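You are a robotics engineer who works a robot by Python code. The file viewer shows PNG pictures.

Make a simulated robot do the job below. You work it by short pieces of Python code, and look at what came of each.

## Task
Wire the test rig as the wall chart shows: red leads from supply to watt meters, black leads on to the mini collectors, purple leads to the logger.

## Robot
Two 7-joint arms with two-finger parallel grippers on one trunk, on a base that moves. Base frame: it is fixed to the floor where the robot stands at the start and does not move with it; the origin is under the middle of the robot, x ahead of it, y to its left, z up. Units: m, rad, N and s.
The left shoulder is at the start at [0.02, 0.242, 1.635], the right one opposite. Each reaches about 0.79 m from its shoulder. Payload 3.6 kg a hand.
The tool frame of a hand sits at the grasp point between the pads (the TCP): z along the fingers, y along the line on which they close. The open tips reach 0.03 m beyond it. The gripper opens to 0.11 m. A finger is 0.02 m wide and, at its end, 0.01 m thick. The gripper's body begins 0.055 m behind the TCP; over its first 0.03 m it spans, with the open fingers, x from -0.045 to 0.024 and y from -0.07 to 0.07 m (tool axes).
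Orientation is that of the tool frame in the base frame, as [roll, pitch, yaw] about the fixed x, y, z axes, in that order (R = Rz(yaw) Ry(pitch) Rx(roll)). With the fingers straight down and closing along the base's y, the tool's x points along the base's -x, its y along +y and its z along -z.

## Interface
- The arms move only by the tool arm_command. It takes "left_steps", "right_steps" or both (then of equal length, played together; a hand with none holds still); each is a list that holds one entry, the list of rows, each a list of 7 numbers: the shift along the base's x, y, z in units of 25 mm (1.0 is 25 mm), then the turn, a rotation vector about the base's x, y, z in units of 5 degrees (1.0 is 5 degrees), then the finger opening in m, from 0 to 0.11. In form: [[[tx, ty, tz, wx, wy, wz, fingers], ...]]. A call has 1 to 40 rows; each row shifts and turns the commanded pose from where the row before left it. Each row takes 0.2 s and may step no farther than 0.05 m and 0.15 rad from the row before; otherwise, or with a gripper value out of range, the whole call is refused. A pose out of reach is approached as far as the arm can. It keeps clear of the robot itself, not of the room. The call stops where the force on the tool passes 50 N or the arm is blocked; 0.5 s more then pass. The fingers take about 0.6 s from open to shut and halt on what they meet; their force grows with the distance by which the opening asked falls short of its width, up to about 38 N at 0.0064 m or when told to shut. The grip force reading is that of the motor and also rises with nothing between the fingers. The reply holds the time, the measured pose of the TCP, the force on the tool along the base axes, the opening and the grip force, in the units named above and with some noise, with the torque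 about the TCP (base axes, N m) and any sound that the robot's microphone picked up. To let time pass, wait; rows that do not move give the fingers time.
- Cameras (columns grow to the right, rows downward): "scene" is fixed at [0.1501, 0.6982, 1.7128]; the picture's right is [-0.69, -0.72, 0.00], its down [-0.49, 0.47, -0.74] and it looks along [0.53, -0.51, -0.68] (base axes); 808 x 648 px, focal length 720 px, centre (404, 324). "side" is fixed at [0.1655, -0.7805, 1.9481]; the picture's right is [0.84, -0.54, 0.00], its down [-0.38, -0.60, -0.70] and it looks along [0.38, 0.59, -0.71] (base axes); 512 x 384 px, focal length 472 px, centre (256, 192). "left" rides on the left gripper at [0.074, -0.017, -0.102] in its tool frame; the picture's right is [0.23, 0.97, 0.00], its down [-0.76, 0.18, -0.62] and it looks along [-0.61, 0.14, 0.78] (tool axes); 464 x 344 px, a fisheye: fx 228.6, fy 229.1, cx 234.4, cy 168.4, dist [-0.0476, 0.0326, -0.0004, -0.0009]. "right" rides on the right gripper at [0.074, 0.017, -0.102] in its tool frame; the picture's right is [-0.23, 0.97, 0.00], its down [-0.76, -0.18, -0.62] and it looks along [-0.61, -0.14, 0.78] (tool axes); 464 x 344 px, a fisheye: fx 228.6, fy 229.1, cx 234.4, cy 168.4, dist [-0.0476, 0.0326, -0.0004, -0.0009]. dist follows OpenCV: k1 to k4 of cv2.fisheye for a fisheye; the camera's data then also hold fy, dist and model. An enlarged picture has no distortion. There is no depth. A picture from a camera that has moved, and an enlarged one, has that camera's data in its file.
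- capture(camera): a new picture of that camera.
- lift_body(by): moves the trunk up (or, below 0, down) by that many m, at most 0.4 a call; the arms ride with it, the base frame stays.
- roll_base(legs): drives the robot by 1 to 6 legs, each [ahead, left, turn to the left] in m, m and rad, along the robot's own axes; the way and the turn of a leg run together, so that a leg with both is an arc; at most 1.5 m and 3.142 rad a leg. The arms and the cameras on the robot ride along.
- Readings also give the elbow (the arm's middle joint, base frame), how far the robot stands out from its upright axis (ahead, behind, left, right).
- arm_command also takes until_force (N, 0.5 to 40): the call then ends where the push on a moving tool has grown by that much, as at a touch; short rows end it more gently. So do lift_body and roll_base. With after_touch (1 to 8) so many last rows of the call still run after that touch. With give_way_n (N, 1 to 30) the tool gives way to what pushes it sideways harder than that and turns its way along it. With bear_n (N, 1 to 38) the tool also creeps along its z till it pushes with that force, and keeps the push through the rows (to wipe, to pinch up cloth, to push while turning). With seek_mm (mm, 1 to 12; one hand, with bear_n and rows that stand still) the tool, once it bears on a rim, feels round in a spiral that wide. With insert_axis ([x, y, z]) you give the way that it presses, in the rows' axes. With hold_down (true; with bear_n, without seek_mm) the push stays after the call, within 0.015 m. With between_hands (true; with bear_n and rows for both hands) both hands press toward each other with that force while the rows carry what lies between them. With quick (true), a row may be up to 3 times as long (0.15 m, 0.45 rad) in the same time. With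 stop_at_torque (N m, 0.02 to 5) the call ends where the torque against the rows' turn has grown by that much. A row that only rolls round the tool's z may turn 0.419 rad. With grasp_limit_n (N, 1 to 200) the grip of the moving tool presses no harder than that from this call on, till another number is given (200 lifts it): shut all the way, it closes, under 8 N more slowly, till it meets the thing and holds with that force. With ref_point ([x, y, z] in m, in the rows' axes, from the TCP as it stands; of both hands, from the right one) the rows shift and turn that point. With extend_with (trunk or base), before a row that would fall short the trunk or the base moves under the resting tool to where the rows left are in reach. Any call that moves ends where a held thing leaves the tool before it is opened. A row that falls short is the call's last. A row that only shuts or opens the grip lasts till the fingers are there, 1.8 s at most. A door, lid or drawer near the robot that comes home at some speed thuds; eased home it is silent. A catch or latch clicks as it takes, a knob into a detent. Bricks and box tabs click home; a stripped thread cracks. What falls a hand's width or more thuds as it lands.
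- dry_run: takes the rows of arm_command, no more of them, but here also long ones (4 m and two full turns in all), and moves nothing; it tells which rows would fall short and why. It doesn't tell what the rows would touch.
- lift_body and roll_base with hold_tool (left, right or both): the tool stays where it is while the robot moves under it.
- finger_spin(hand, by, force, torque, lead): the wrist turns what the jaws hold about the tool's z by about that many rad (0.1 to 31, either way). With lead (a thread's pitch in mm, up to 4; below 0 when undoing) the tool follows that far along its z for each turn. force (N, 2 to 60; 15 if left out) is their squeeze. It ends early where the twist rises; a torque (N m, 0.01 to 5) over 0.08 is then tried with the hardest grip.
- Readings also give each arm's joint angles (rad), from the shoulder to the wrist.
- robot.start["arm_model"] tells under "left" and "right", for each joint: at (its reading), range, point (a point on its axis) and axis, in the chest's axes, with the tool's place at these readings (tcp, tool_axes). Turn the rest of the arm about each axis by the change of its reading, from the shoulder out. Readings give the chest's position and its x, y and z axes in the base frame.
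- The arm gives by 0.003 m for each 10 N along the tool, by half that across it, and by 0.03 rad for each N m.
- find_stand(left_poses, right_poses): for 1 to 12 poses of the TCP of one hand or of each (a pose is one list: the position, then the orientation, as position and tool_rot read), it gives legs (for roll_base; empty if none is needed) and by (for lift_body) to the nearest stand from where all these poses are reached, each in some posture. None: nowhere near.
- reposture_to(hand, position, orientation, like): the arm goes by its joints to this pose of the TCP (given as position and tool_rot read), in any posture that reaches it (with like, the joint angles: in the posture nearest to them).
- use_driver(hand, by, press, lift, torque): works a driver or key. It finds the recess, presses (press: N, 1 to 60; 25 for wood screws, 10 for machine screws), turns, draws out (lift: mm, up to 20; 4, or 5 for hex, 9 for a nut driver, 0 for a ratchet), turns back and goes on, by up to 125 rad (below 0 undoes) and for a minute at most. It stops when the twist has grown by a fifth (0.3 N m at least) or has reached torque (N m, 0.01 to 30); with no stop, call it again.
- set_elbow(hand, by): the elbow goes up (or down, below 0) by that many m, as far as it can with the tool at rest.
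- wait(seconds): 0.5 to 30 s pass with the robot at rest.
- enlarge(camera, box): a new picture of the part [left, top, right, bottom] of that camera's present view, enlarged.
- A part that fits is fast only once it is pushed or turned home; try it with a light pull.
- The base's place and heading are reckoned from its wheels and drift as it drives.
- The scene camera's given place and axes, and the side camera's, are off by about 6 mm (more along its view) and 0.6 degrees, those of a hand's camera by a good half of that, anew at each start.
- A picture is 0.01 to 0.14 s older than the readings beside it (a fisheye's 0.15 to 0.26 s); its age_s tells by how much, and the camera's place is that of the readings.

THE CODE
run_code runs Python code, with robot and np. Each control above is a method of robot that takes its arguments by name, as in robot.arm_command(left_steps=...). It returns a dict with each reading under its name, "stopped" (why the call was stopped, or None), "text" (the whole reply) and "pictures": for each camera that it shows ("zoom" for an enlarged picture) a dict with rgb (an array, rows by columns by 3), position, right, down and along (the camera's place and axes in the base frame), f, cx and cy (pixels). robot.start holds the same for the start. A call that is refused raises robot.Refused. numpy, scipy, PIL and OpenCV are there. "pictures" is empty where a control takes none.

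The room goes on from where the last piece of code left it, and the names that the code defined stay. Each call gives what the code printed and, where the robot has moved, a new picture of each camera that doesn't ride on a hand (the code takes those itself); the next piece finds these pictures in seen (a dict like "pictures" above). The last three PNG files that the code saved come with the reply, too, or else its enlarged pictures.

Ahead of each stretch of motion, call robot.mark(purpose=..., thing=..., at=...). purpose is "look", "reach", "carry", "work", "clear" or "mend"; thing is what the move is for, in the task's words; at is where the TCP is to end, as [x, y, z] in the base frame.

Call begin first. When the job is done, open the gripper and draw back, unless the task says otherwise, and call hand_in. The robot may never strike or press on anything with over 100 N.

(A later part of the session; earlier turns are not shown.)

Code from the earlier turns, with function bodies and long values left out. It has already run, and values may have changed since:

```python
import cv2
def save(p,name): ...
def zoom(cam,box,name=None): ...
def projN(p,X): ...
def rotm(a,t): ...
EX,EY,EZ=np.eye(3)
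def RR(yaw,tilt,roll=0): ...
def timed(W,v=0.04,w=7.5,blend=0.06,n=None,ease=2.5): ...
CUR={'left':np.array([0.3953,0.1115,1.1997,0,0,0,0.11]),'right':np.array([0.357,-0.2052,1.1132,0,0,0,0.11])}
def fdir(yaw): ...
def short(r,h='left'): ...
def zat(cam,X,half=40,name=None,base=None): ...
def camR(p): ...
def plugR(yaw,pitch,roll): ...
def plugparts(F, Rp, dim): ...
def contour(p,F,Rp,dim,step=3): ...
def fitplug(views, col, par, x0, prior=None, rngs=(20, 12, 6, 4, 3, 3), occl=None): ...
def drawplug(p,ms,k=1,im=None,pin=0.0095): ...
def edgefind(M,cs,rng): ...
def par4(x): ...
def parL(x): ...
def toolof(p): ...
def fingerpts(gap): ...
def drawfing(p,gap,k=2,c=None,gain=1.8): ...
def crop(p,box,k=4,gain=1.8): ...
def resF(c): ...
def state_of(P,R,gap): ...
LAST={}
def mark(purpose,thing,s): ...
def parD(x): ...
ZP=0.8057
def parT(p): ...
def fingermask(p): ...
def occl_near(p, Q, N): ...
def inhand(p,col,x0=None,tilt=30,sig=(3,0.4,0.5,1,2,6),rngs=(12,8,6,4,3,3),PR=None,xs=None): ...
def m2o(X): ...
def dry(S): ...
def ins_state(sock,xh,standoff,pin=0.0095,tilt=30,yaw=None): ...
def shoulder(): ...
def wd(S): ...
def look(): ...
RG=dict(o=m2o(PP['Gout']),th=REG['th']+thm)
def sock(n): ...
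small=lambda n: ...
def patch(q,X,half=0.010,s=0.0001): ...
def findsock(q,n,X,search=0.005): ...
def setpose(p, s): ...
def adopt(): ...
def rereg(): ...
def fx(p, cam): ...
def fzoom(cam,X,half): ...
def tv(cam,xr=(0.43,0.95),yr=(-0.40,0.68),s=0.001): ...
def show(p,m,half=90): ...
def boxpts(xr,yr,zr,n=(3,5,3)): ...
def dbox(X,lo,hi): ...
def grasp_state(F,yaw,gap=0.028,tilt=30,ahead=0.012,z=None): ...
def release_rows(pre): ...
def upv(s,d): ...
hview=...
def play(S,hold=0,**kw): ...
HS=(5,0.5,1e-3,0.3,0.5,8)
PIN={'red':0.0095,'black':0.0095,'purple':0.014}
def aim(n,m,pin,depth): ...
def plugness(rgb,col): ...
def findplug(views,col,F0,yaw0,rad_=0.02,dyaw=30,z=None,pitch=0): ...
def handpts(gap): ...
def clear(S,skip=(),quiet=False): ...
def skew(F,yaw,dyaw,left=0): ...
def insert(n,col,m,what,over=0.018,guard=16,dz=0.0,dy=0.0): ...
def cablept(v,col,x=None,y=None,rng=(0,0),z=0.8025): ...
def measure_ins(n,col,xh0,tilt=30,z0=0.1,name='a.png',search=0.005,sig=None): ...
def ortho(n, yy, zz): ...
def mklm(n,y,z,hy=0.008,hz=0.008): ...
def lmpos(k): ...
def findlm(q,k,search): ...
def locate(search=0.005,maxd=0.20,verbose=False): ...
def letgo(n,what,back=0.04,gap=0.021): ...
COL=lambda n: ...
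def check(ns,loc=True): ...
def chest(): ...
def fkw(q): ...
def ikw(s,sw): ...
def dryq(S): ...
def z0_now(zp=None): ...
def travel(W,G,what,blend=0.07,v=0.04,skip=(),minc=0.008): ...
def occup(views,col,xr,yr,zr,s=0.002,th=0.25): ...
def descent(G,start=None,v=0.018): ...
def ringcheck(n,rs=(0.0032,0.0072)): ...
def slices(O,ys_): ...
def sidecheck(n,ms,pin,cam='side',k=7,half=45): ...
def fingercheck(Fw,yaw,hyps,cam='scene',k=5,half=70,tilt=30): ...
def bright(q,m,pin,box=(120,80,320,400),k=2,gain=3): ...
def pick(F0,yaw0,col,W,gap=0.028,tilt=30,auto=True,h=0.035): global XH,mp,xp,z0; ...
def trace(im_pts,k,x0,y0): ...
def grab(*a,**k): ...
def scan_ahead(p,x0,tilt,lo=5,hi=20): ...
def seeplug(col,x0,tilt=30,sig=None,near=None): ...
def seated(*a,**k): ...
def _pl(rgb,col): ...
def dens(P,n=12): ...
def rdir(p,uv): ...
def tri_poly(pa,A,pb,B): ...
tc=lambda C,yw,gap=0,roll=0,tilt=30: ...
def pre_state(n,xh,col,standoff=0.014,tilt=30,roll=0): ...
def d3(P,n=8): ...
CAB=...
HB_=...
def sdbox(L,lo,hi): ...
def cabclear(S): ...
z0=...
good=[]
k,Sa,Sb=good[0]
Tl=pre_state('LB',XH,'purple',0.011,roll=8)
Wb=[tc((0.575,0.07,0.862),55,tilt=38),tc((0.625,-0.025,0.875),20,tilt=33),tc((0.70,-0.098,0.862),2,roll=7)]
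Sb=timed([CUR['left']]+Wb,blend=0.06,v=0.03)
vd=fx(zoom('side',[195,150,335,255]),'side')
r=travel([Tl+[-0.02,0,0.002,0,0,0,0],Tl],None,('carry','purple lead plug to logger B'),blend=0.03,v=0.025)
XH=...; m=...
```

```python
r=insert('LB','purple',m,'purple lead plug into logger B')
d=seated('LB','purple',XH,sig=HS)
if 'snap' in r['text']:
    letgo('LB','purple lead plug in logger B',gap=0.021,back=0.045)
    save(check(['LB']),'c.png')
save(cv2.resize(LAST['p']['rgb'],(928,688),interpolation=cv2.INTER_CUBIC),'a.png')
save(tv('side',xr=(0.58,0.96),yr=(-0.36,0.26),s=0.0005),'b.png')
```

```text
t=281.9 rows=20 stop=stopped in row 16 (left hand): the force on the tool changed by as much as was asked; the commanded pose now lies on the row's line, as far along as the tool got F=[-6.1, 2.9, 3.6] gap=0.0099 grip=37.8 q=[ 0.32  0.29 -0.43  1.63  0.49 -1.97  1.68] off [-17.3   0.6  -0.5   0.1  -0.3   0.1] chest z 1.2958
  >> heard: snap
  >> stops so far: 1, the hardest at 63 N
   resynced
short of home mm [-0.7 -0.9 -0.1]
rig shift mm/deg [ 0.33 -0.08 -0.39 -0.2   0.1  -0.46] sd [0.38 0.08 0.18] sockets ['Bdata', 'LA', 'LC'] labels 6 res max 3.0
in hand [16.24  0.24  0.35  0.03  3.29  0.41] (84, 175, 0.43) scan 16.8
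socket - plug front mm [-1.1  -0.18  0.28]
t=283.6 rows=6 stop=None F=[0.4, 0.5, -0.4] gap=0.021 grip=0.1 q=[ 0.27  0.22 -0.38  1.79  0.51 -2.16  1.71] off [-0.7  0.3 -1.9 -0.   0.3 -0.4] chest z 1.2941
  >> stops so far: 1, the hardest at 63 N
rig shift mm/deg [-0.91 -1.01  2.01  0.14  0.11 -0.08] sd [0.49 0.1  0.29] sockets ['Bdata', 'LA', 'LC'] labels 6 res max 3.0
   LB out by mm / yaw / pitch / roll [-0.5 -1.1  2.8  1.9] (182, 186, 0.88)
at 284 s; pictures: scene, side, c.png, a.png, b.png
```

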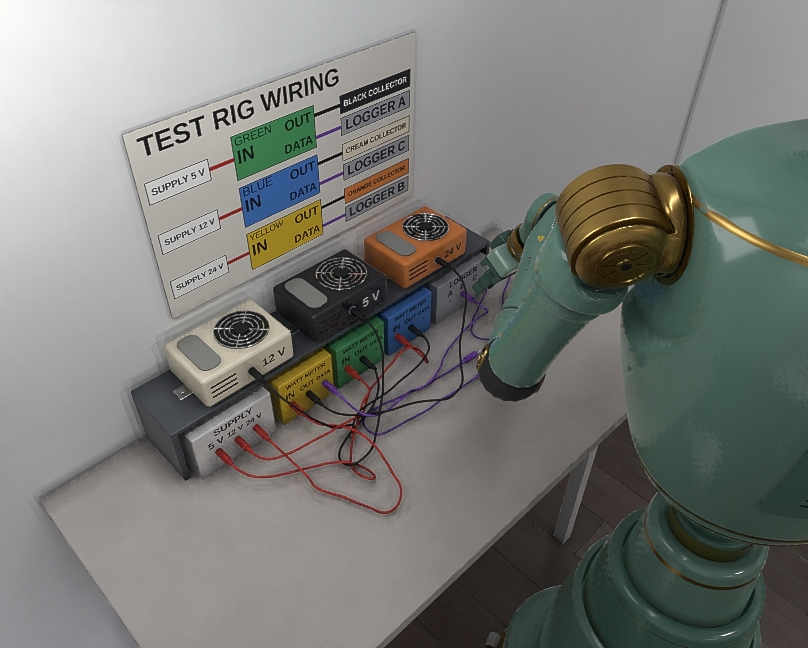

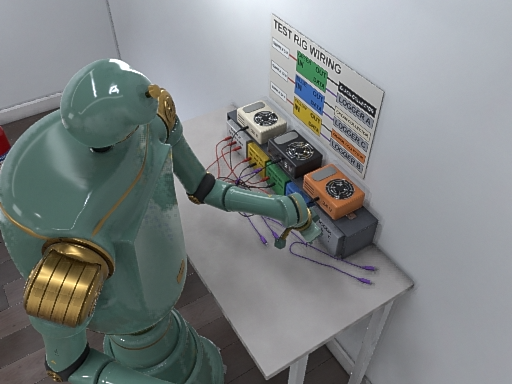

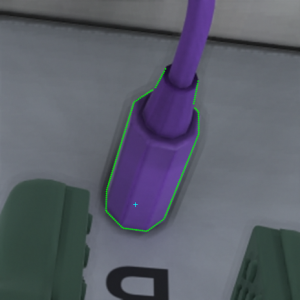

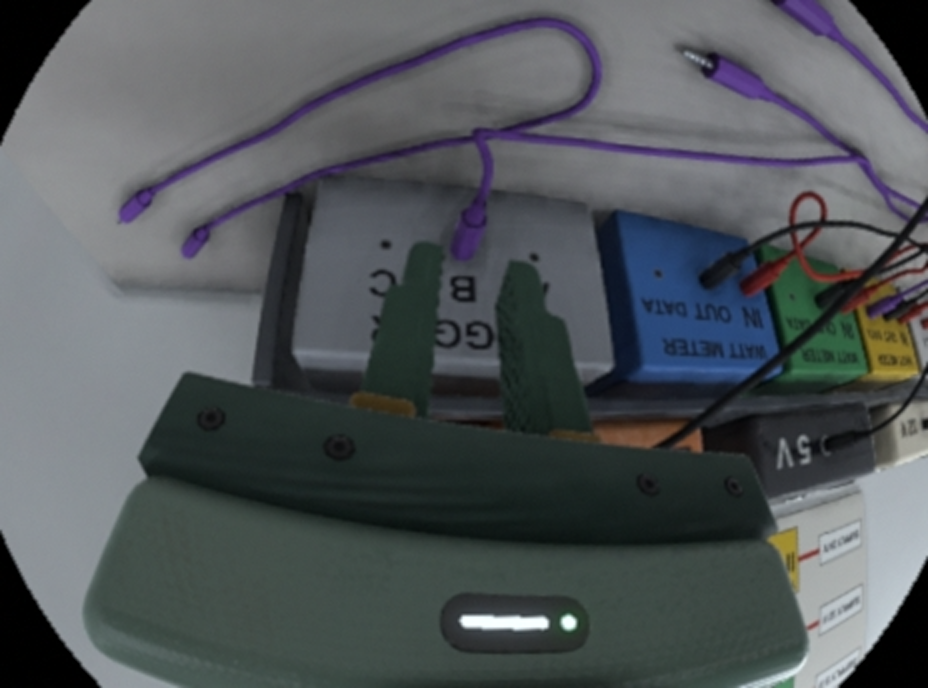

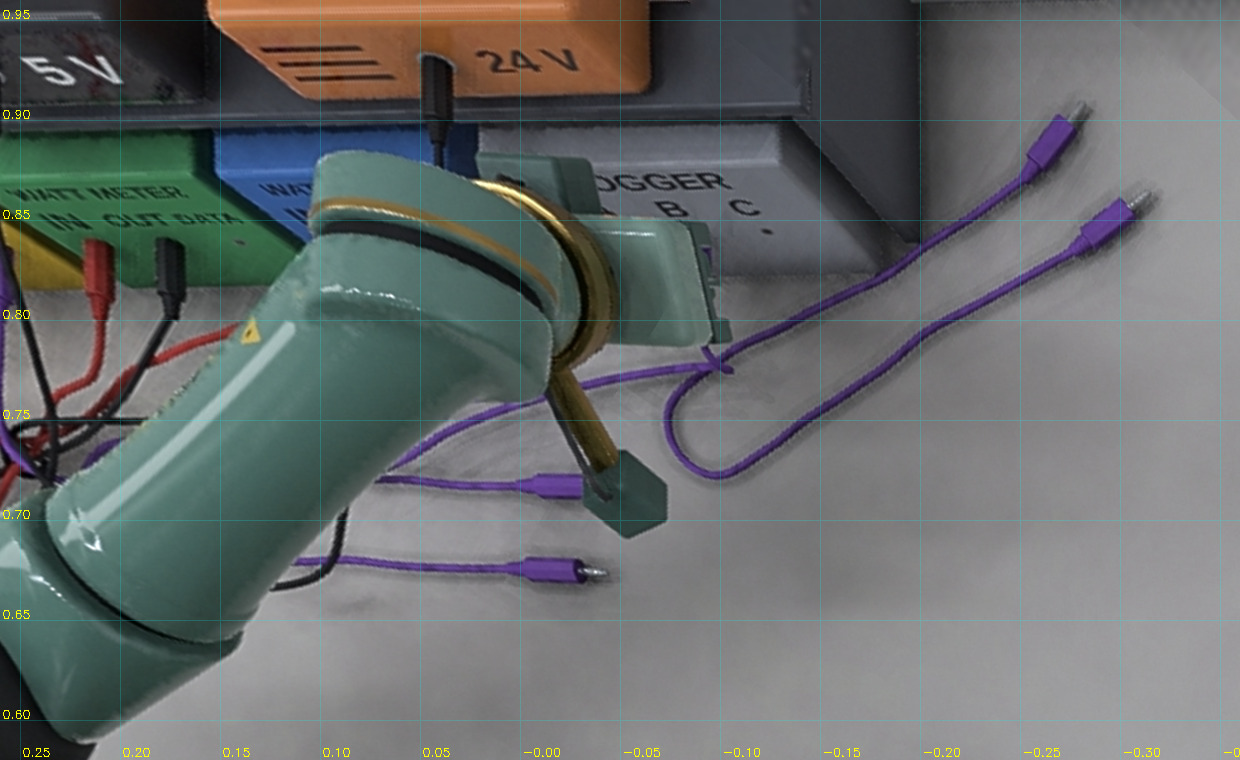

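```python
v=hview(np.array([0.717,-0.02,ZP]),38);x2,m2=findplug([v],'purple',np.array([0.717,-0.033,ZP]),-85,rad_=0.015,dyaw=15);save(drawplug(v,m2,pin=0.014),'a.png')
F2=m2[0];y2=x2[2]
def cabparts(S,c='K3'):
    for s in S:
        L=(CAB[c]-s[:3])@RR(*s[3:6]);print(s[:4].round(3),{k:round(float(sdbox(L,lo,hi).min()),3) for k,(lo,hi) in HB_.items()}, 'closest to fingers',L[np.argmin(sdbox(L,*HB_['finger']))].round(3))
for dy_ in (0,10):
    F_,y_=skew(F2,y2,dy_);G_=grasp_state(F_,y_,0.022)
    print(dy_);cabparts([G_+[0,0,h,0,0,0,0] for h in (0.1,0.08,0.06,0.035,0.016,0)])
vs=fx(zoom('scene',[380,250,530,420]),'scene');im=vs['rgb'].copy()
for uv in projN(vs,CAB['K3'][::3]): cv2.circle(im,tuple(np.round(uv).astype(int)),2,(255,255,0),-1)
save(im,'b.png')
```

```text
plug [716.  -35.2 -90.9   1. ] (93, 105, 0.65) coarse 0.47 [716. -34. -91.]
0
[ 7.160e-01 -8.000e-03  9.320e-01 -9.092e+01] {'finger': -0.002, 'palm': 0.077, 'back': 0.083, 'cam': 0.114} closest to fingers [0.008 0.02  0.023]
[ 7.160e-01 -8.000e-03  9.120e-01 -9.092e+01] {'finger': -0.005, 'palm': 0.06, 'back': 0.066, 'cam': 0.097} closest to fingers [0.003 0.017 0.006]
[ 7.160e-01 -8.000e-03  8.920e-01 -9.092e+01] {'finger': -0.008, 'palm': 0.043, 'back': 0.049, 'cam': 0.081} closest to fingers [-0.001  0.014 -0.012]
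[ 7.160e-01 -8.000e-03  8.670e-01 -9.092e+01] {'finger': -0.009, 'palm': 0.021, 'back': 0.027, 'cam': 0.06} closest to fingers [ 0.002  0.004 -0.034]
[ 7.160e-01 -8.000e-03  8.480e-01 -9.092e+01] {'finger': -0.005, 'palm': 0.005, 'back': 0.01, 'cam': 0.043} closest to fingers [ 0.001 -0.001 -0.05 ]
[ 7.160e-01 -8.000e-03  8.320e-01 -9.092e+01] {'finger': 0.007, 'palm': -0.009, 'back': -0.003, 'cam': 0.03} closest to fingers [ 0.012 -0.013 -0.062]
10
[ 7.150e-01 -8.000e-03  9.320e-01 -8.092e+01] {'finger': -0.001, 'palm': 0.079, 'back': 0.086, 'cam': 0.114} closest to fingers [0.005 0.021 0.025]
[ 7.150e-01 -8.000e-03  9.120e-01 -8.092e+01] {'finger': -0.005, 'palm': 0.061, 'back': 0.069, 'cam': 0.096} closest to fingers [0.006 0.016 0.007]
[ 7.150e-01 -8.000e-03  8.920e-01 -8.092e+01] {'finger': -0.008, 'palm': 0.044, 'back': 0.051, 'cam': 0.079} closest to fingers [ 0.002  0.014 -0.011]
[ 7.150e-01 -8.000e-03  8.670e-01 -8.092e+01] {'finger': -0.01, 'palm': 0.022, 'back': 0.029, 'cam': 0.055} closest to fingers [ 0.001  0.009 -0.033]
[ 7.150e-01 -8.000e-03  8.480e-01 -8.092e+01] {'finger': -0.006, 'palm': 0.006, 'back': 0.012, 'cam': 0.037} closest to fingers [ 0.001  0.005 -0.049]
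[ 7.150e-01 -8.000e-03  8.320e-01 -8.092e+01] {'finger': 0.008, 'palm': -0.008, 'back': -0.003, 'cam': 0.022} closest to fingers [ 0.008 -0.002 -0.063]
at 284 s; pictures: a.png, b.png
```

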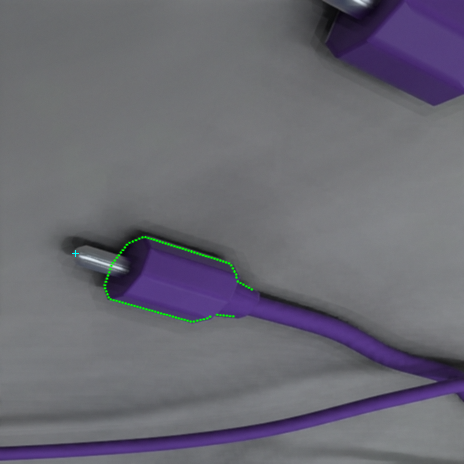

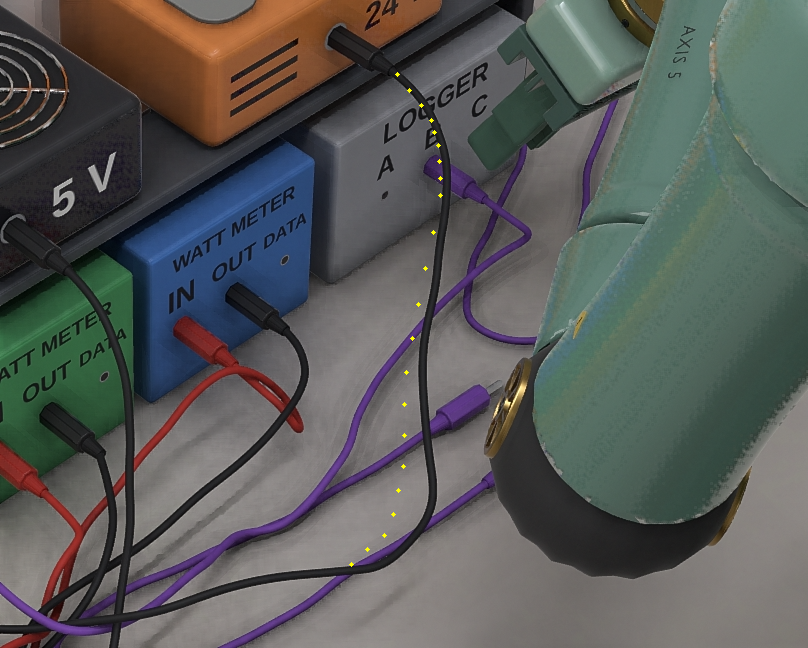

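```python
G=grasp_state(F2,y2,0.024);PG=G+[-0.004,-0.034,0.036,0,0,0,0]
W=[[0.715,-0.105,0.92,-35,30,3,0.024],G+[-0.008,-0.05,0.068,12,0,0,0],PG]
S=timed([CUR['left']]+[np.array(w,float) for w in W],blend=0.04,v=0.035);cabparts(S[::2]);
r=travel(W,G,('reach','purple lead plug'),blend=0.04,v=0.035)
v=hview(F2-0.014*fdir(y2));xp,mp=findplug([v],'purple',F2,y2,rad_=0.012,dyaw=12);im1=drawplug(v,mp,pin=PIN['purple'])
save(np.hstack([im1,cv2.resize(LAST['p']['rgb'],(626,464),interpolation=cv2.INTER_CUBIC)]),'a.png')
vd=fzoom('side',np.array([0.73,-0.03,0.87]),50);save(cv2.resize(vd['rgb'],None,fx=1.5,fy=1.5,interpolation=cv2.INTER_CUBIC),'c.png')
```

```text
[ 0.768 -0.119  0.902 -0.164] {'finger': 0.05, 'palm': 0.045, 'back': 0.063, 'cam': 0.122} closest to fingers [-0.02   0.072 -0.012]
[  0.75   -0.114   0.908 -11.824] {'finger': 0.049, 'palm': 0.049, 'back': 0.066, 'cam': 0.12} closest to fingers [-0.019  0.07  -0.008]
[  0.73   -0.107   0.914 -26.411] {'finger': 0.051, 'palm': 0.052, 'back': 0.072, 'cam': 0.118} closest to fingers [-0.013  0.073 -0.004]
[  0.718  -0.097   0.915 -41.037] {'finger': 0.049, 'palm': 0.048, 'back': 0.07, 'cam': 0.107} closest to fingers [-0.     0.071 -0.008]
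[  0.712  -0.083   0.91  -55.69 ] {'finger': 0.039, 'palm': 0.039, 'back': 0.062, 'cam': 0.086} closest to fingers [ 0.019  0.06  -0.016]
[ 7.1000e-01 -6.7000e-02  9.0200e-01 -7.0357e+01] {'finger': 0.026, 'palm': 0.031, 'back': 0.05, 'cam': 0.064} closest to fingers [ 0.016  0.047 -0.024]
[ 7.1100e-01 -5.0000e-02  8.8300e-01 -8.5041e+01] {'finger': 0.01, 'palm': 0.017, 'back': 0.031, 'cam': 0.051} closest to fingers [ 0.018  0.029 -0.038]
[ 7.120e-01 -4.200e-02  8.680e-01 -9.092e+01] {'finger': -0.0, 'palm': 0.005, 'back': 0.016, 'cam': 0.042} closest to fingers [ 0.011  0.02  -0.049]
clear {'table': (0.0005, 'finger', 15), 'rig': (0.032, 'finger', 0), 'wall': (0.192, 'finger', 0), 'plug': (0.0263, 'palm', 15)} wrist dist 0.332..0.417
t=287.0 rows=15 stop=None F=[-0.9, 0.6, 0.2] gap=0.024 grip=0.0 q=[ 0.08  1.08 -0.6   1.94  1.31 -0.92 -0.15] off [ 0.5 -1.3  0.1 -0.2  0.3  0.1] chest z 1.2942
  >> stops so far: 1, the hardest at 63 N
plug [716.5 -30.9 -91.3   1.3] (143, 206, 0.26) coarse 0.36 [717.  -32.2 -90.9]
at 287 s; pictures: scene, side, a.png, c.png
```

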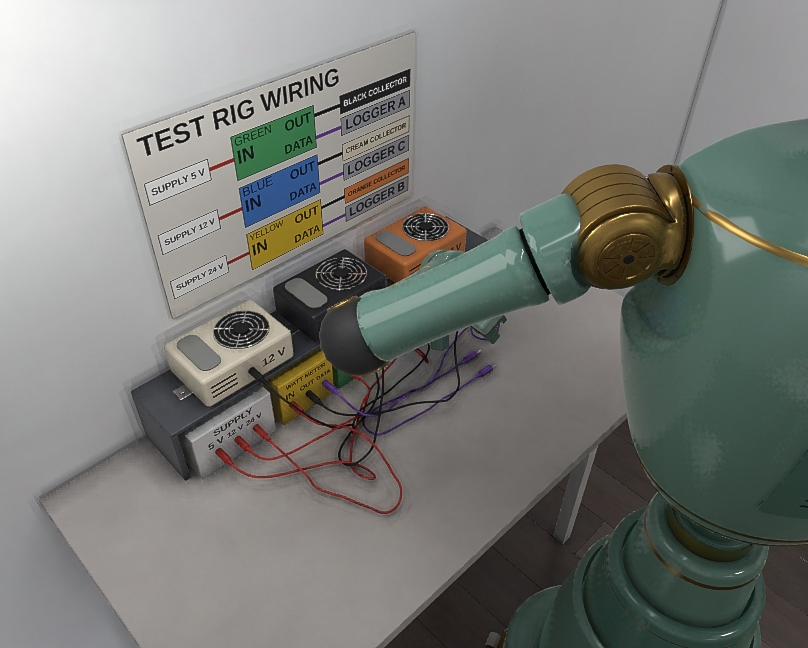

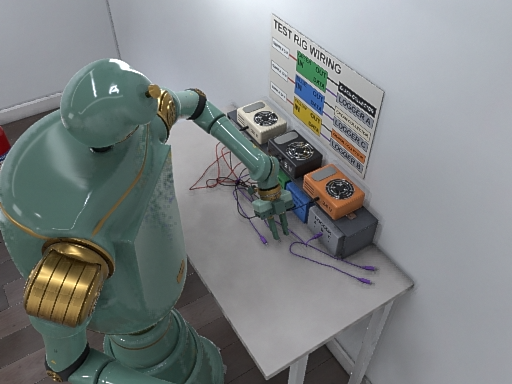

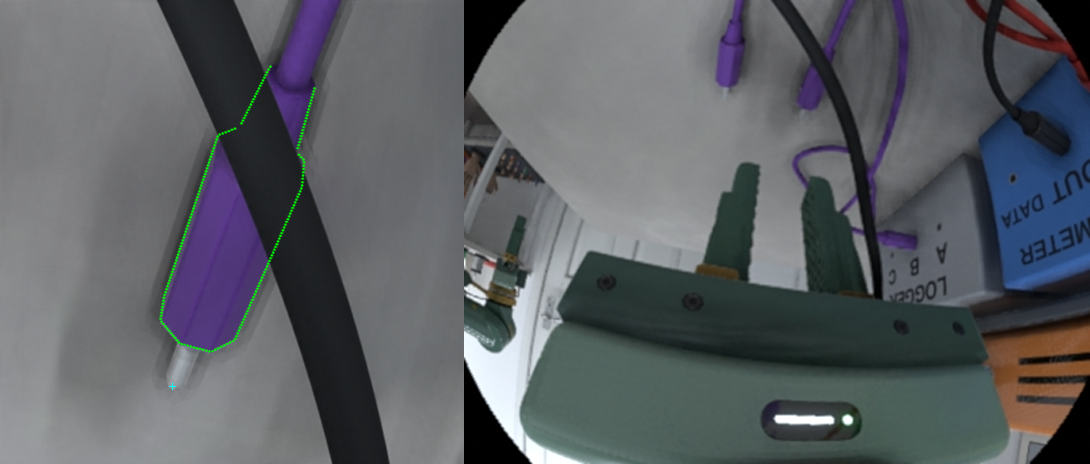

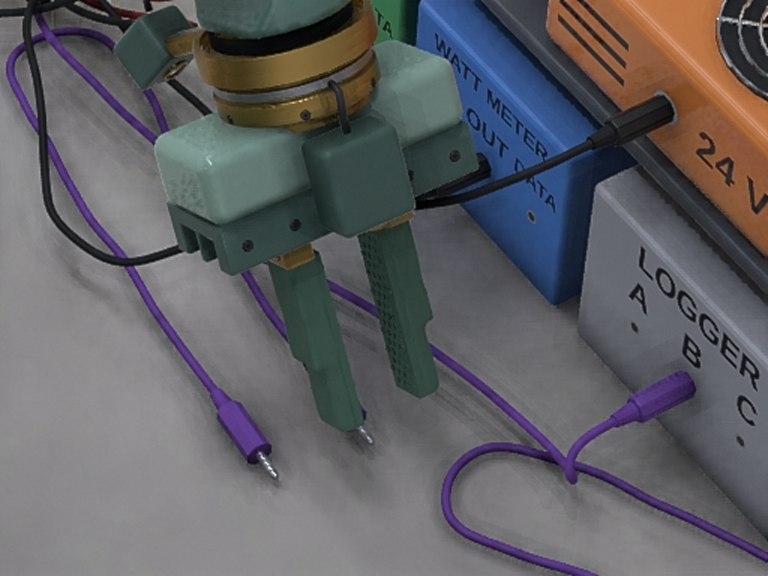

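```python
r=grab(mp[0],xp[2],'purple lead plug',gap=0.024,tilt=30);z0=0.35
XH,m,q=seeplug('purple',np.array([12,0,z0,0,0,0]),tilt=30,sig=HS)
save(np.hstack([drawplug(q,m,pin=PIN['purple']),cv2.resize(LAST['p']['rgb'],(626,464),interpolation=cv2.INTER_CUBIC)]),'a.png')
vd=fzoom('side',np.array([0.73,-0.03,0.87]),50);save(cv2.resize(vd['rgb'],None,fx=1.5,fy=1.5,interpolation=cv2.INTER_CUBIC),'c.png')
for ro in (0,10,15,20,25,30):
    T=pre_state('LA',XH,'purple',0.011,roll=ro);H=T+[0.025,0,0,0,0,0,0];H2=H.copy();H2[6]=0.019;print(ro,cabclear([T,H]));clear([T,H,H2,upv(H2,0.02),upv(H2,0.04)])
```

```text
t=291.9 rows=21 stop=None F=[0.4, 1.1, 0.8] gap=0.0101 grip=37.7 q=[-0.01  1.1  -0.6   1.83  1.36 -0.74 -0.37] off [-1.   0.2  2.9  0.2  0.2  0. ] chest z 1.2942
  >> a touch in row 19; it went on from row 21
  >> stops so far: 1, the hardest at 63 N
   touch False corner z by reading 0.7997
in hand [16.72 -0.37  0.35 -1.07  1.91  0.66] (104, 172, 0.38) scan 16.4
0 {'K3': (-0.012, 'palm', 1)}
clear {'table': (0.0333, 'finger', 2), 'rig': (0.0081, 'finger', 2), 'wall': (0.1681, 'finger', 2), 'plug': (0.0011, 'back', 1)} wrist dist 0.385..0.418
10 {'K3': (-0.006, 'palm', 1)}
clear {'table': (0.0299, 'finger', 2), 'rig': (0.0081, 'finger', 2), 'wall': (0.1681, 'finger', 2), 'plug': (0.0016, 'finger', 2)} wrist dist 0.409..0.437
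15 {'K3': (-0.001, 'palm', 1)}
clear {'table': (0.0284, 'finger', 2), 'rig': (0.0081, 'finger', 2), 'wall': (0.1681, 'finger', 2), 'plug': (0.0005, 'finger', 2)} wrist dist 0.422..0.448
20 {'K3': (0.003, 'palm', 1)}
clear {'table': (0.0269, 'finger', 2), 'rig': (0.0081, 'finger', 2), 'wall': (0.1681, 'finger', 2), 'plug': (0.0, 'finger', 2)} wrist dist 0.437..0.460
25 {'K3': (0.01, 'palm', 1)}
clear {'table': (0.0255, 'finger', 2), 'rig': (0.0081, 'finger', 2), 'wall': (0.1681, 'finger', 2), 'plug': (0.0, 'finger', 2)} wrist dist 0.453..0.473
30 {'K3': (0.018, 'palm', 1)}
clear {'table': (0.0242, 'finger', 2), 'rig': (0.0081, 'finger', 2), 'wall': (0.1681, 'finger', 2), 'plug': (0.0, 'finger', 2)} wrist dist 0.469..0.486
at 292 s; pictures: scene, side, a.png, c.png
```

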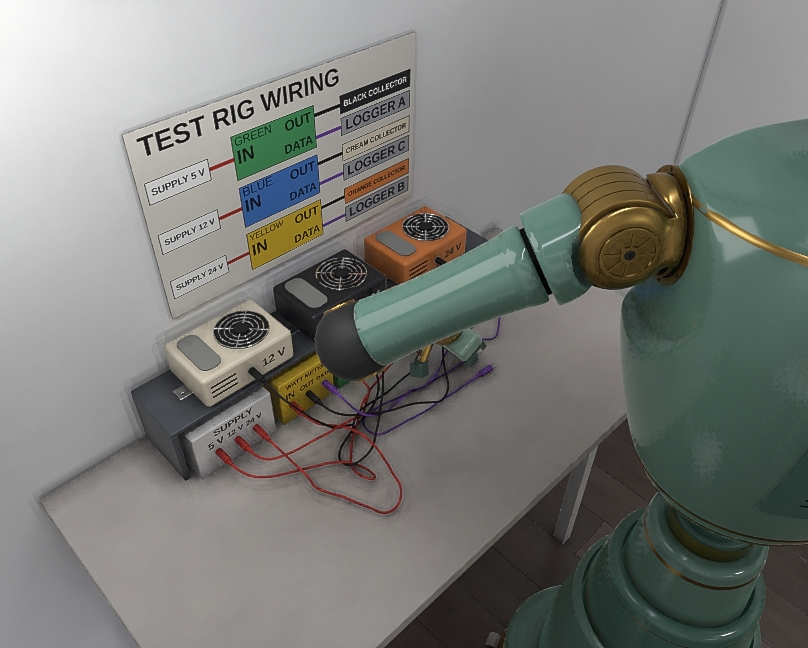

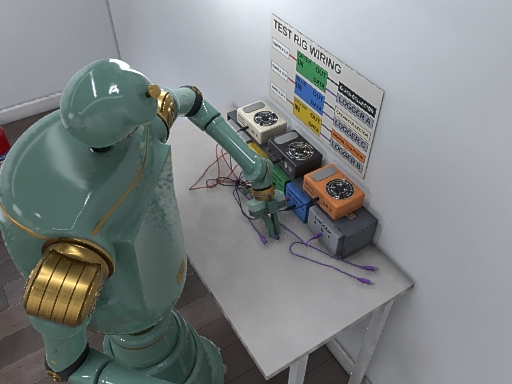

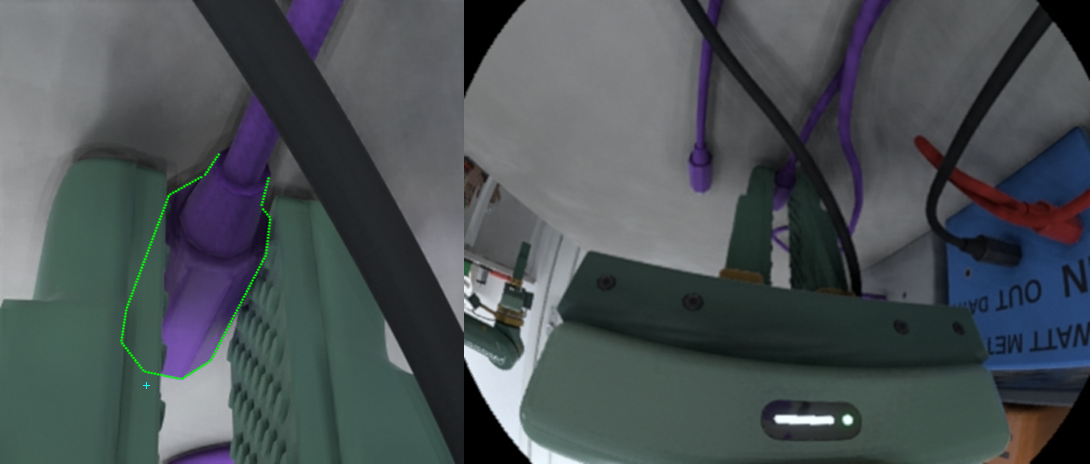

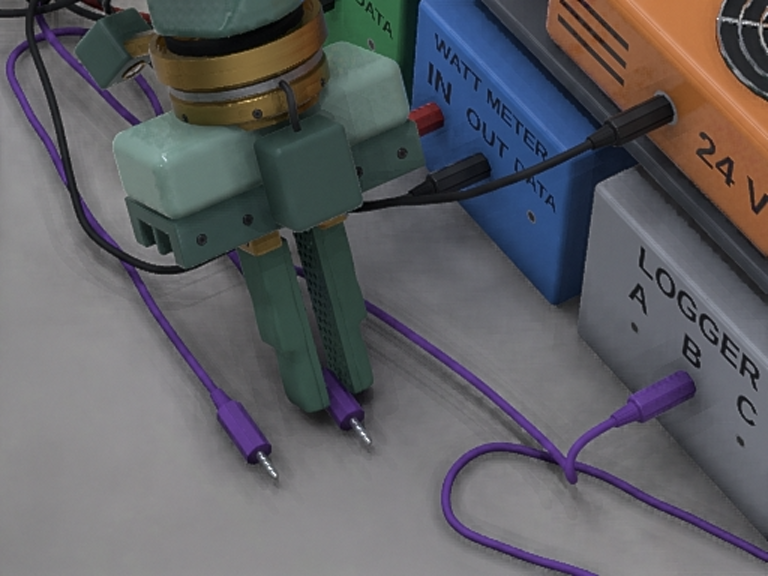

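```python
T=pre_state('LA',XH,'purple',0.011,roll=18);c=CUR['left']
W=[c+[-0.002,-0.012,0.02,0,0,0,0],[0.708,-0.05,0.878,-72,30,3,0],[0.715,-0.082,0.888,-25,30,13,0],T+[-0.014,0,0.016,0,0,0,0],T]
S=timed([c]+[np.array(w,float) for w in W],blend=0.035,v=0.025);print(cabclear(S[4:]))
r=travel(W,None,('carry','purple lead plug to logger A'),blend=0.035,v=0.025,minc=0.004)
if r is not None:
    XH,m=measure_ins('LA','purple',XH,z0=z0,sig=HS)
    save(np.hstack([cv2.resize(sidecheck('LA',[m],PIN['purple']),(480,480)),cv2.resize(sidecheck('LA',[m],PIN['purple'],cam='scene',k=4,half=80),(480,480)),cv2.resize(ringcheck('LA',(0.00225,0.003)),(480,480))]),'b.png')
```

```text
{'K3': (0.014, 'palm', 12)}
clear {'table': (0.003, 'finger', 0), 'rig': (0.0331, 'finger', 16), 'wall': (0.1931, 'finger', 16), 'plug': (0.0106, 'finger', 16)} wrist dist 0.339..0.441
t=295.6 rows=17 stop=None F=[-0.2, -0.2, -0.6] gap=0.0101 grip=38.0 q=[ 0.2   0.14 -0.3   1.69  0.29 -2.11  1.54] off [ 1.5  0.1  1.1 -0.3 -0.1  0.2] chest z 1.2945
  >> stops so far: 1, the hardest at 63 N
rig shift mm/deg [-0.39 -0.29 -0.35 -0.38  0.1  -0.59] sd [0.31 0.09 0.14] sockets ['Gdata', 'Bdata', 'LC'] labels 8 res max 7.0
in hand [21.74  2.28 -5.85  1.27  0.04 16.96] (33, 175, 0.36) scan 7.5
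in hand [ 8.88  0.3   0.35  1.42  0.08 17.22] (29, 179, 1.2) scan 7.5
socket - tip mm [17.54 -0.88 -1.24]
anchor [[1.8, -0.5]]
anchor []
at 297 s; pictures: scene, side, a.png, b.png
```

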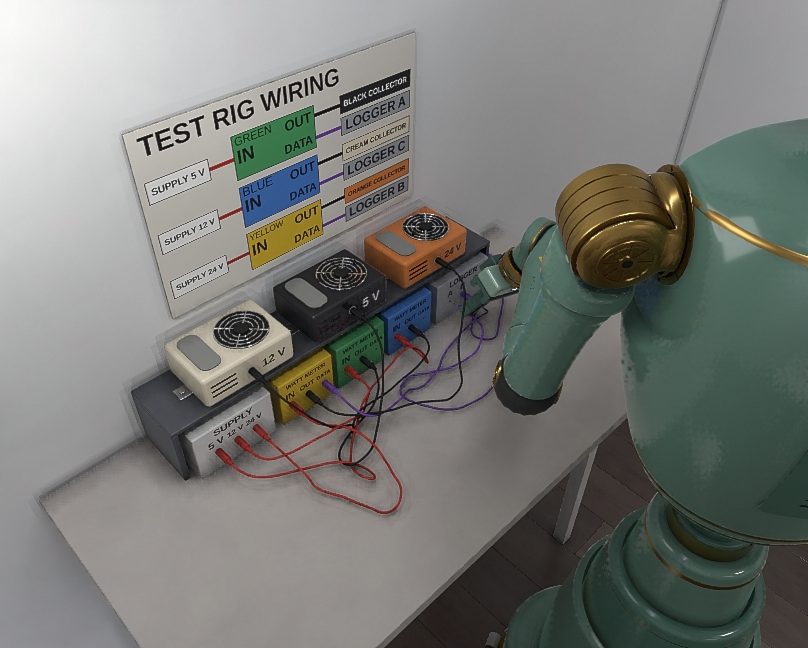

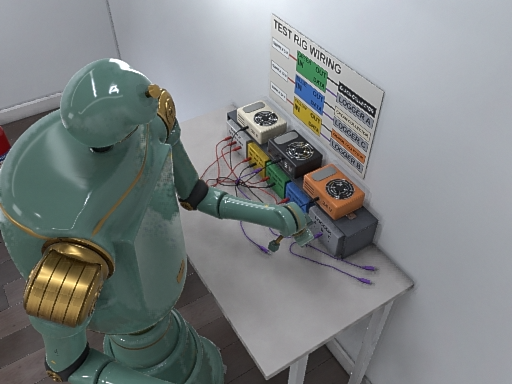

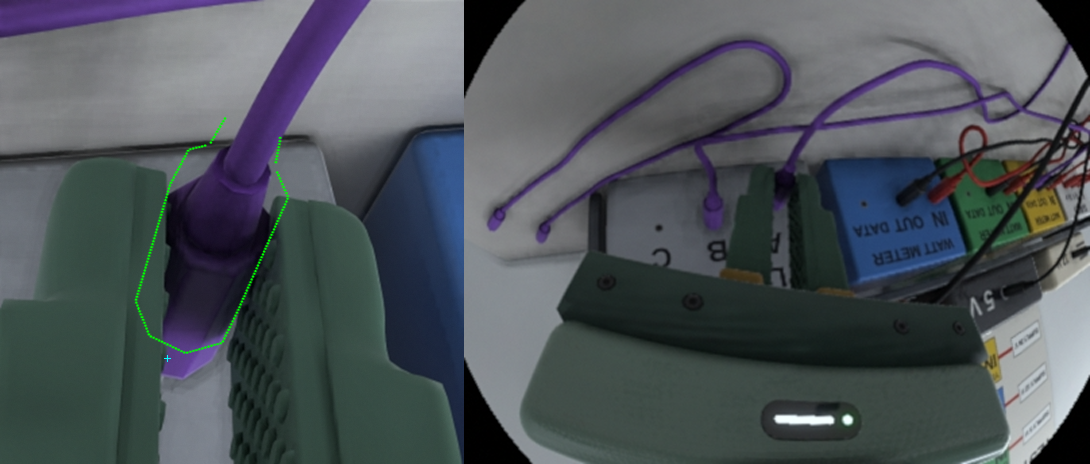

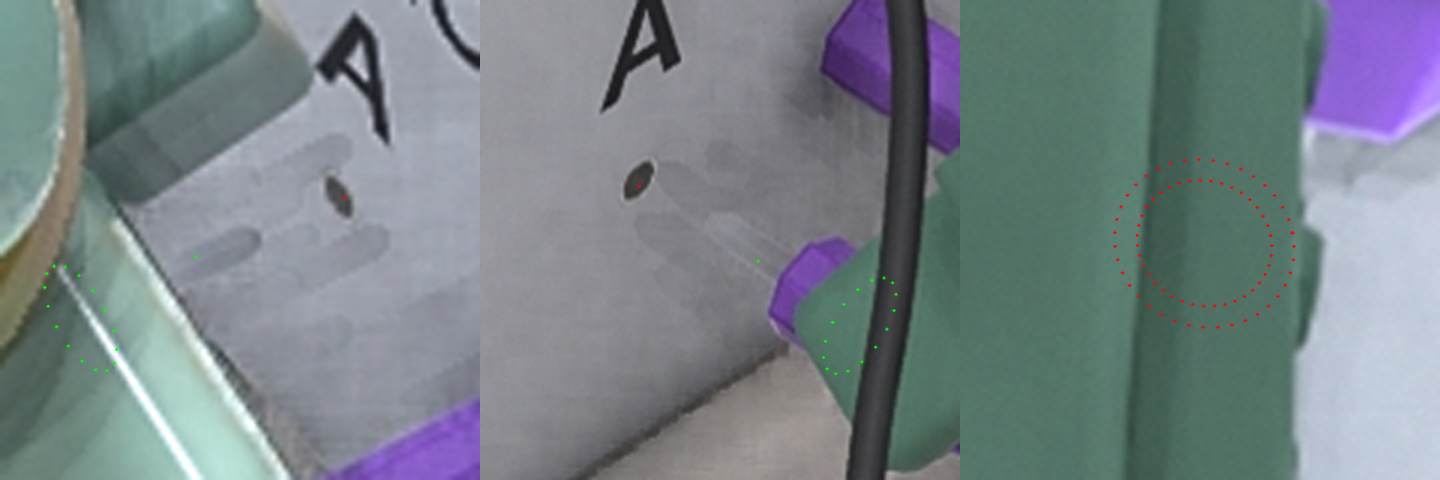

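```python
locate(maxd=0.16,verbose=True)
XH,m,q=seeplug('purple',np.array([16.6,0,0.35,0,0,0]),sig=HS,near=1.8)
d=LAST['mv'](sock('LA'))-(m[0]+0.014*m[1][:,0]);print('socket - tip mm',(1e3*rotm(EZ,-RG['th'])@d).round(2))
save(np.hstack([cv2.resize(drawplug(q,m,pin=0.014),(480,480)),cv2.resize(sidecheck('LA',[m],PIN['purple']),(480,480)),cv2.resize(sidecheck('LA',[m],PIN['purple'],cam='scene',k=4,half=80),(480,480))]),'b.png')
```

```text
rig shift mm/deg [ 0.17 -0.58 -0.44  0.    0.06  0.15] sd [0.31 0.11 0.13] sockets ['Bdata', 'LC'] labels 6 res max 3.5
   Bin+0+19 [-0.12  0.02]
   Bout+7+19 [-0.05  0.06]
   Bout-7+19 [-0.05  0.08]
   Bdata [ 0.42 -0.01]
   Bdata+7+19 [-0.1  -0.07]
   Bdata-7+19 [-0.1  -0.05]
   LB+0+19 [-0.34 -0.08]
   LC [0.02 0.03]
in hand [16.7  -0.25  0.35 -0.82  2.23 -0.31] (80, 173, 0.27) scan 16.4
socket - tip mm [10.3   0.05 -1.49]
anchor [[-0.8, -0.4]]
anchor []
at 297 s; pictures: b.png
```

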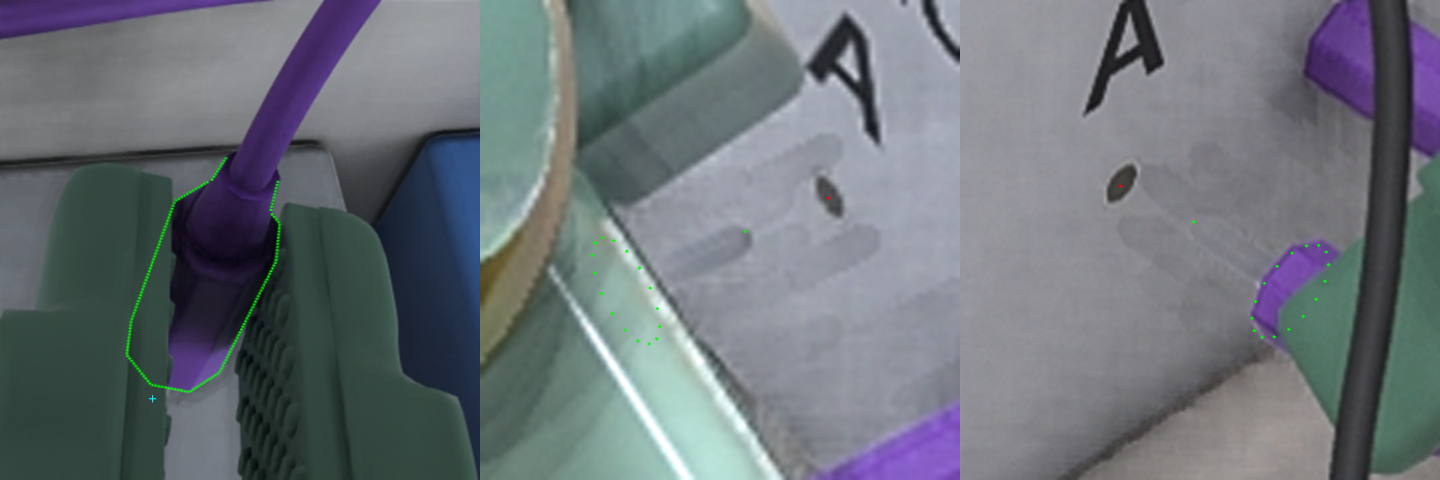

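```python
_mi=measure_ins
def measure_ins(*a,**k):
    LAST['near']=1.8
    try: return _mi(*a,**k)
    finally: LAST['near']=None
r=insert('LA','purple',m,'purple lead plug into logger A',dz=0.0004)
d=seated('LA','purple',XH,sig=HS)
if 'snap' in r['text']:
    letgo('LA','purple lead plug in logger A',gap=0.0165,back=0.045)
    save(check(['LA','LB']),'c.png')
save(cv2.resize(LAST['p']['rgb'],(928,688),interpolation=cv2.INTER_CUBIC),'a.png')
vs=fx(zoom('scene',[330,260,540,450]),'scene');save(cv2.resize(vs['rgb'],None,fx=1.5,fy=1.5,interpolation=cv2.INTER_CUBIC),'b.png')
```

```text
t=301.1 rows=20 stop=stopped in row 17 (left hand): the force on the tool changed by as much as was asked; the commanded pose now lies on the row's line, as far along as the tool got F=[-5.6, 2.0, 3.0] gap=0.01 grip=37.8 q=[ 0.27  0.15 -0.27  1.6   0.3  -2.07  1.52] off [-17.7  -1.1   0.4  -0.   -0.3   0.2] chest z 1.2964
  >> heard: snap
  >> stops so far: 1, the hardest at 63 N
   resynced
short of home mm [-0.3  0.6 -1. ]
rig shift mm/deg [ 0.53 -0.9   0.22  0.03  0.2   0.03] sd [0.24 0.09 0.1 ] sockets ['Gdata', 'Bdata', 'LC'] labels 9 res max 4.4
in hand [ 1.685e+01  1.100e-01  3.500e-01 -1.000e-02  2.780e+00  2.800e-01] (81, 173, 0.39) scan 17.2
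socket - plug front mm [ 0.06 -0.13 -0.25]
t=303.0 rows=6 stop=None F=[0.1, -0.4, -0.2] gap=0.017 grip=0.0 q=[ 0.25  0.04 -0.24  1.73  0.27 -2.23  1.52] off [ 1.3 -1.4  0.4  0.1  0.3 -0.2] chest z 1.2949
  >> stops so far: 1, the hardest at 63 N
rig shift mm/deg [ 0.52 -0.77  0.59  0.26  0.09  0.01] sd [0.37 0.12 0.21] sockets ['Bdata', 'LC'] labels 7 res max 3.6
   LA out by mm / yaw / pitch / roll [-0.3 -1.2  2.5 13.5] (172, 190, 0.93)
   LB out by mm / yaw / pitch / roll [-0.6 -1.7  3.1  5.5] (192, 192, 0.84)
at 303 s; pictures: scene, side, c.png, a.png, b.png
```

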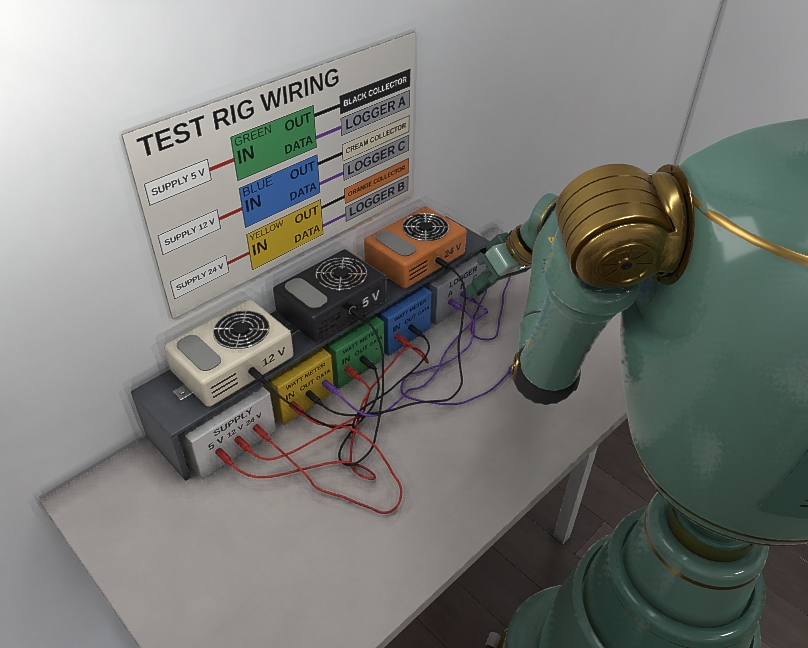

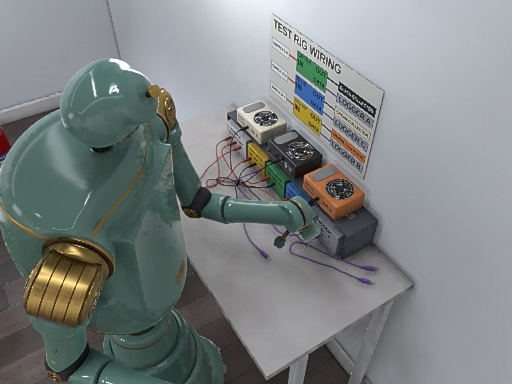

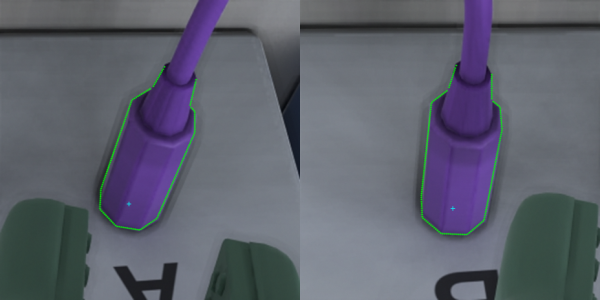

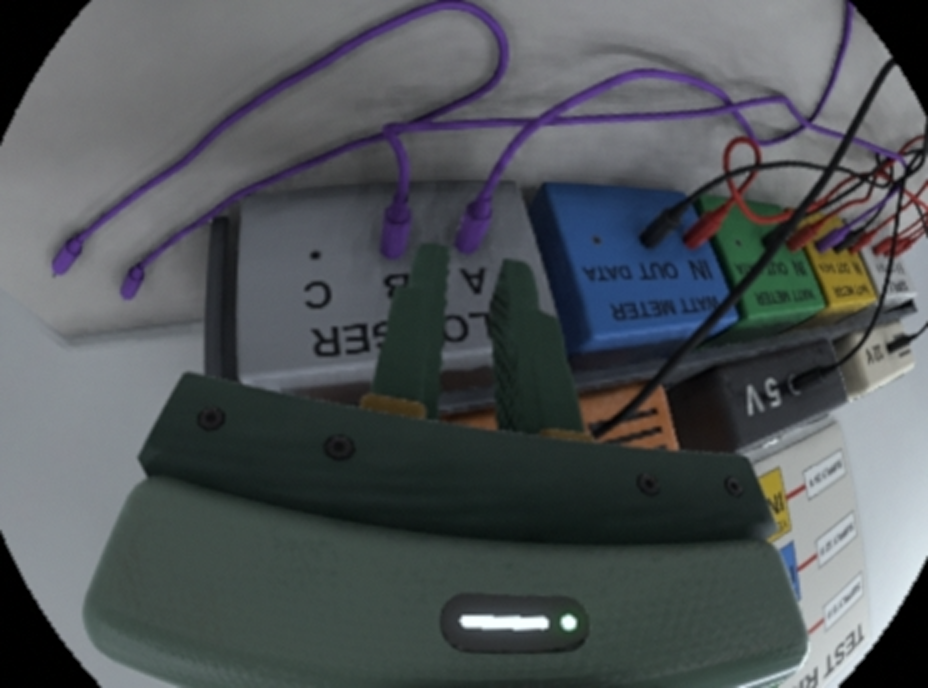

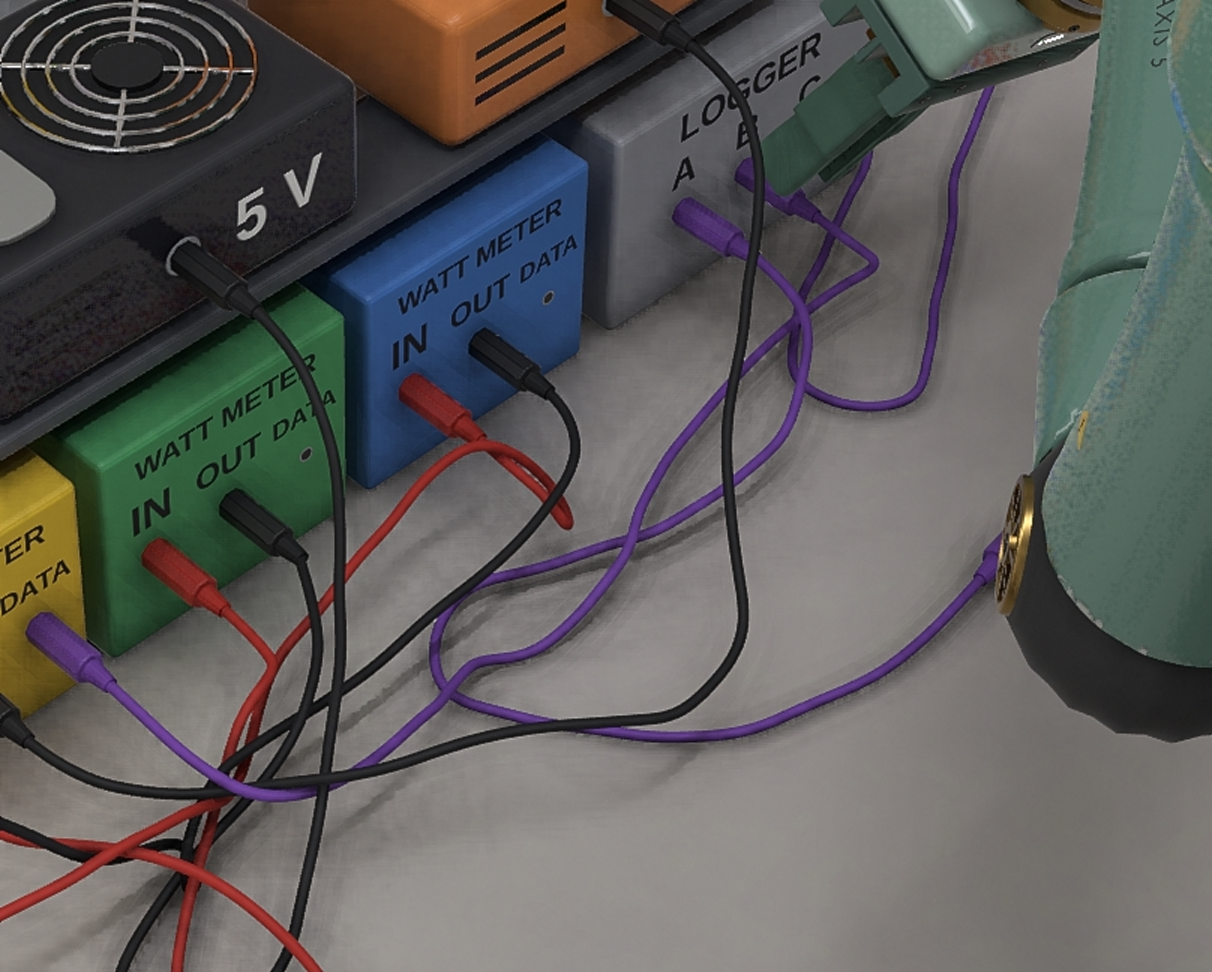

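```python
v=fzoom('side',np.array([0.655,-0.08,ZP]),43);x2,m2=findplug([v],'purple',np.array([0.655,-0.085,ZP]),-85,rad_=0.03,dyaw=30);save(drawplug(v,m2,pin=0.014),'a.png')
F2=m2[0];y2=x2[2];G=grasp_state(F2,y2,0.028);PG=G+[0,0,0.035,0,0,0,0]
W=[[0.715,-0.095,0.915,-25,30,10,0.028],PG+[0.004,-0.008,0.025,12,0,0,0],PG]
S=timed([CUR['left']]+[np.array(w,float) for w in W],blend=0.04,v=0.035);print(cabclear(np.r_[S,[G]]));clear(S)
for ro in (0,10,15,20):
    T=pre_state('Gdata',[15,0,0.35],'purple',0.011,roll=ro);H=T+[0.025,0,0,0,0,0,0];H2=H.copy();H2[6]=0.019;print(ro,cabclear([T,H]));clear([T,H,H2,upv(H2,0.02),upv(H2,0.04)])
```

```text
plug [649.4 -78.6 -80.9 -12.3] (42, 43, 0.11) coarse 0.46 [649. -78. -82.]
{'K3': (0.021, 'palm', 14)}
clear {'table': (0.0355, 'finger', 13), 'rig': (0.0324, 'finger', 0), 'wall': (0.1924, 'finger', 0), 'plug': (0.0263, 'finger', 0)} wrist dist 0.310..0.428
0 {'K2b': (-0.006, 'palm', 1)}
clear {'table': (0.0333, 'finger', 2), 'rig': (0.0063, 'finger', 1), 'wall': (0.1663, 'finger', 1), 'plug': (0.0, 'back', 1)} wrist dist 0.331..0.370
10 {'K2b': (0.001, 'palm', 1), 'K3': (0.019, 'palm', 0)}
clear {'table': (0.0299, 'finger', 2), 'rig': (0.0063, 'finger', 1), 'wall': (0.1663, 'finger', 1), 'plug': (0.0089, 'finger', 2)} wrist dist 0.337..0.375
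15 {'K2b': (0.007, 'palm', 1), 'K3': (0.013, 'palm', 0)}
clear {'table': (0.0284, 'finger', 2), 'rig': (0.0063, 'finger', 1), 'wall': (0.1663, 'finger', 1), 'plug': (0.0088, 'finger', 2)} wrist dist 0.344..0.379
20 {'K2b': (0.015, 'palm', 1), 'K3': (0.007, 'palm', 0)}
clear {'table': (0.0269, 'finger', 2), 'rig': (0.0063, 'finger', 1), 'wall': (0.1663, 'finger', 1), 'plug': (0.0089, 'finger', 2)} wrist dist 0.352..0.386
at 303 s; pictures: a.png
```

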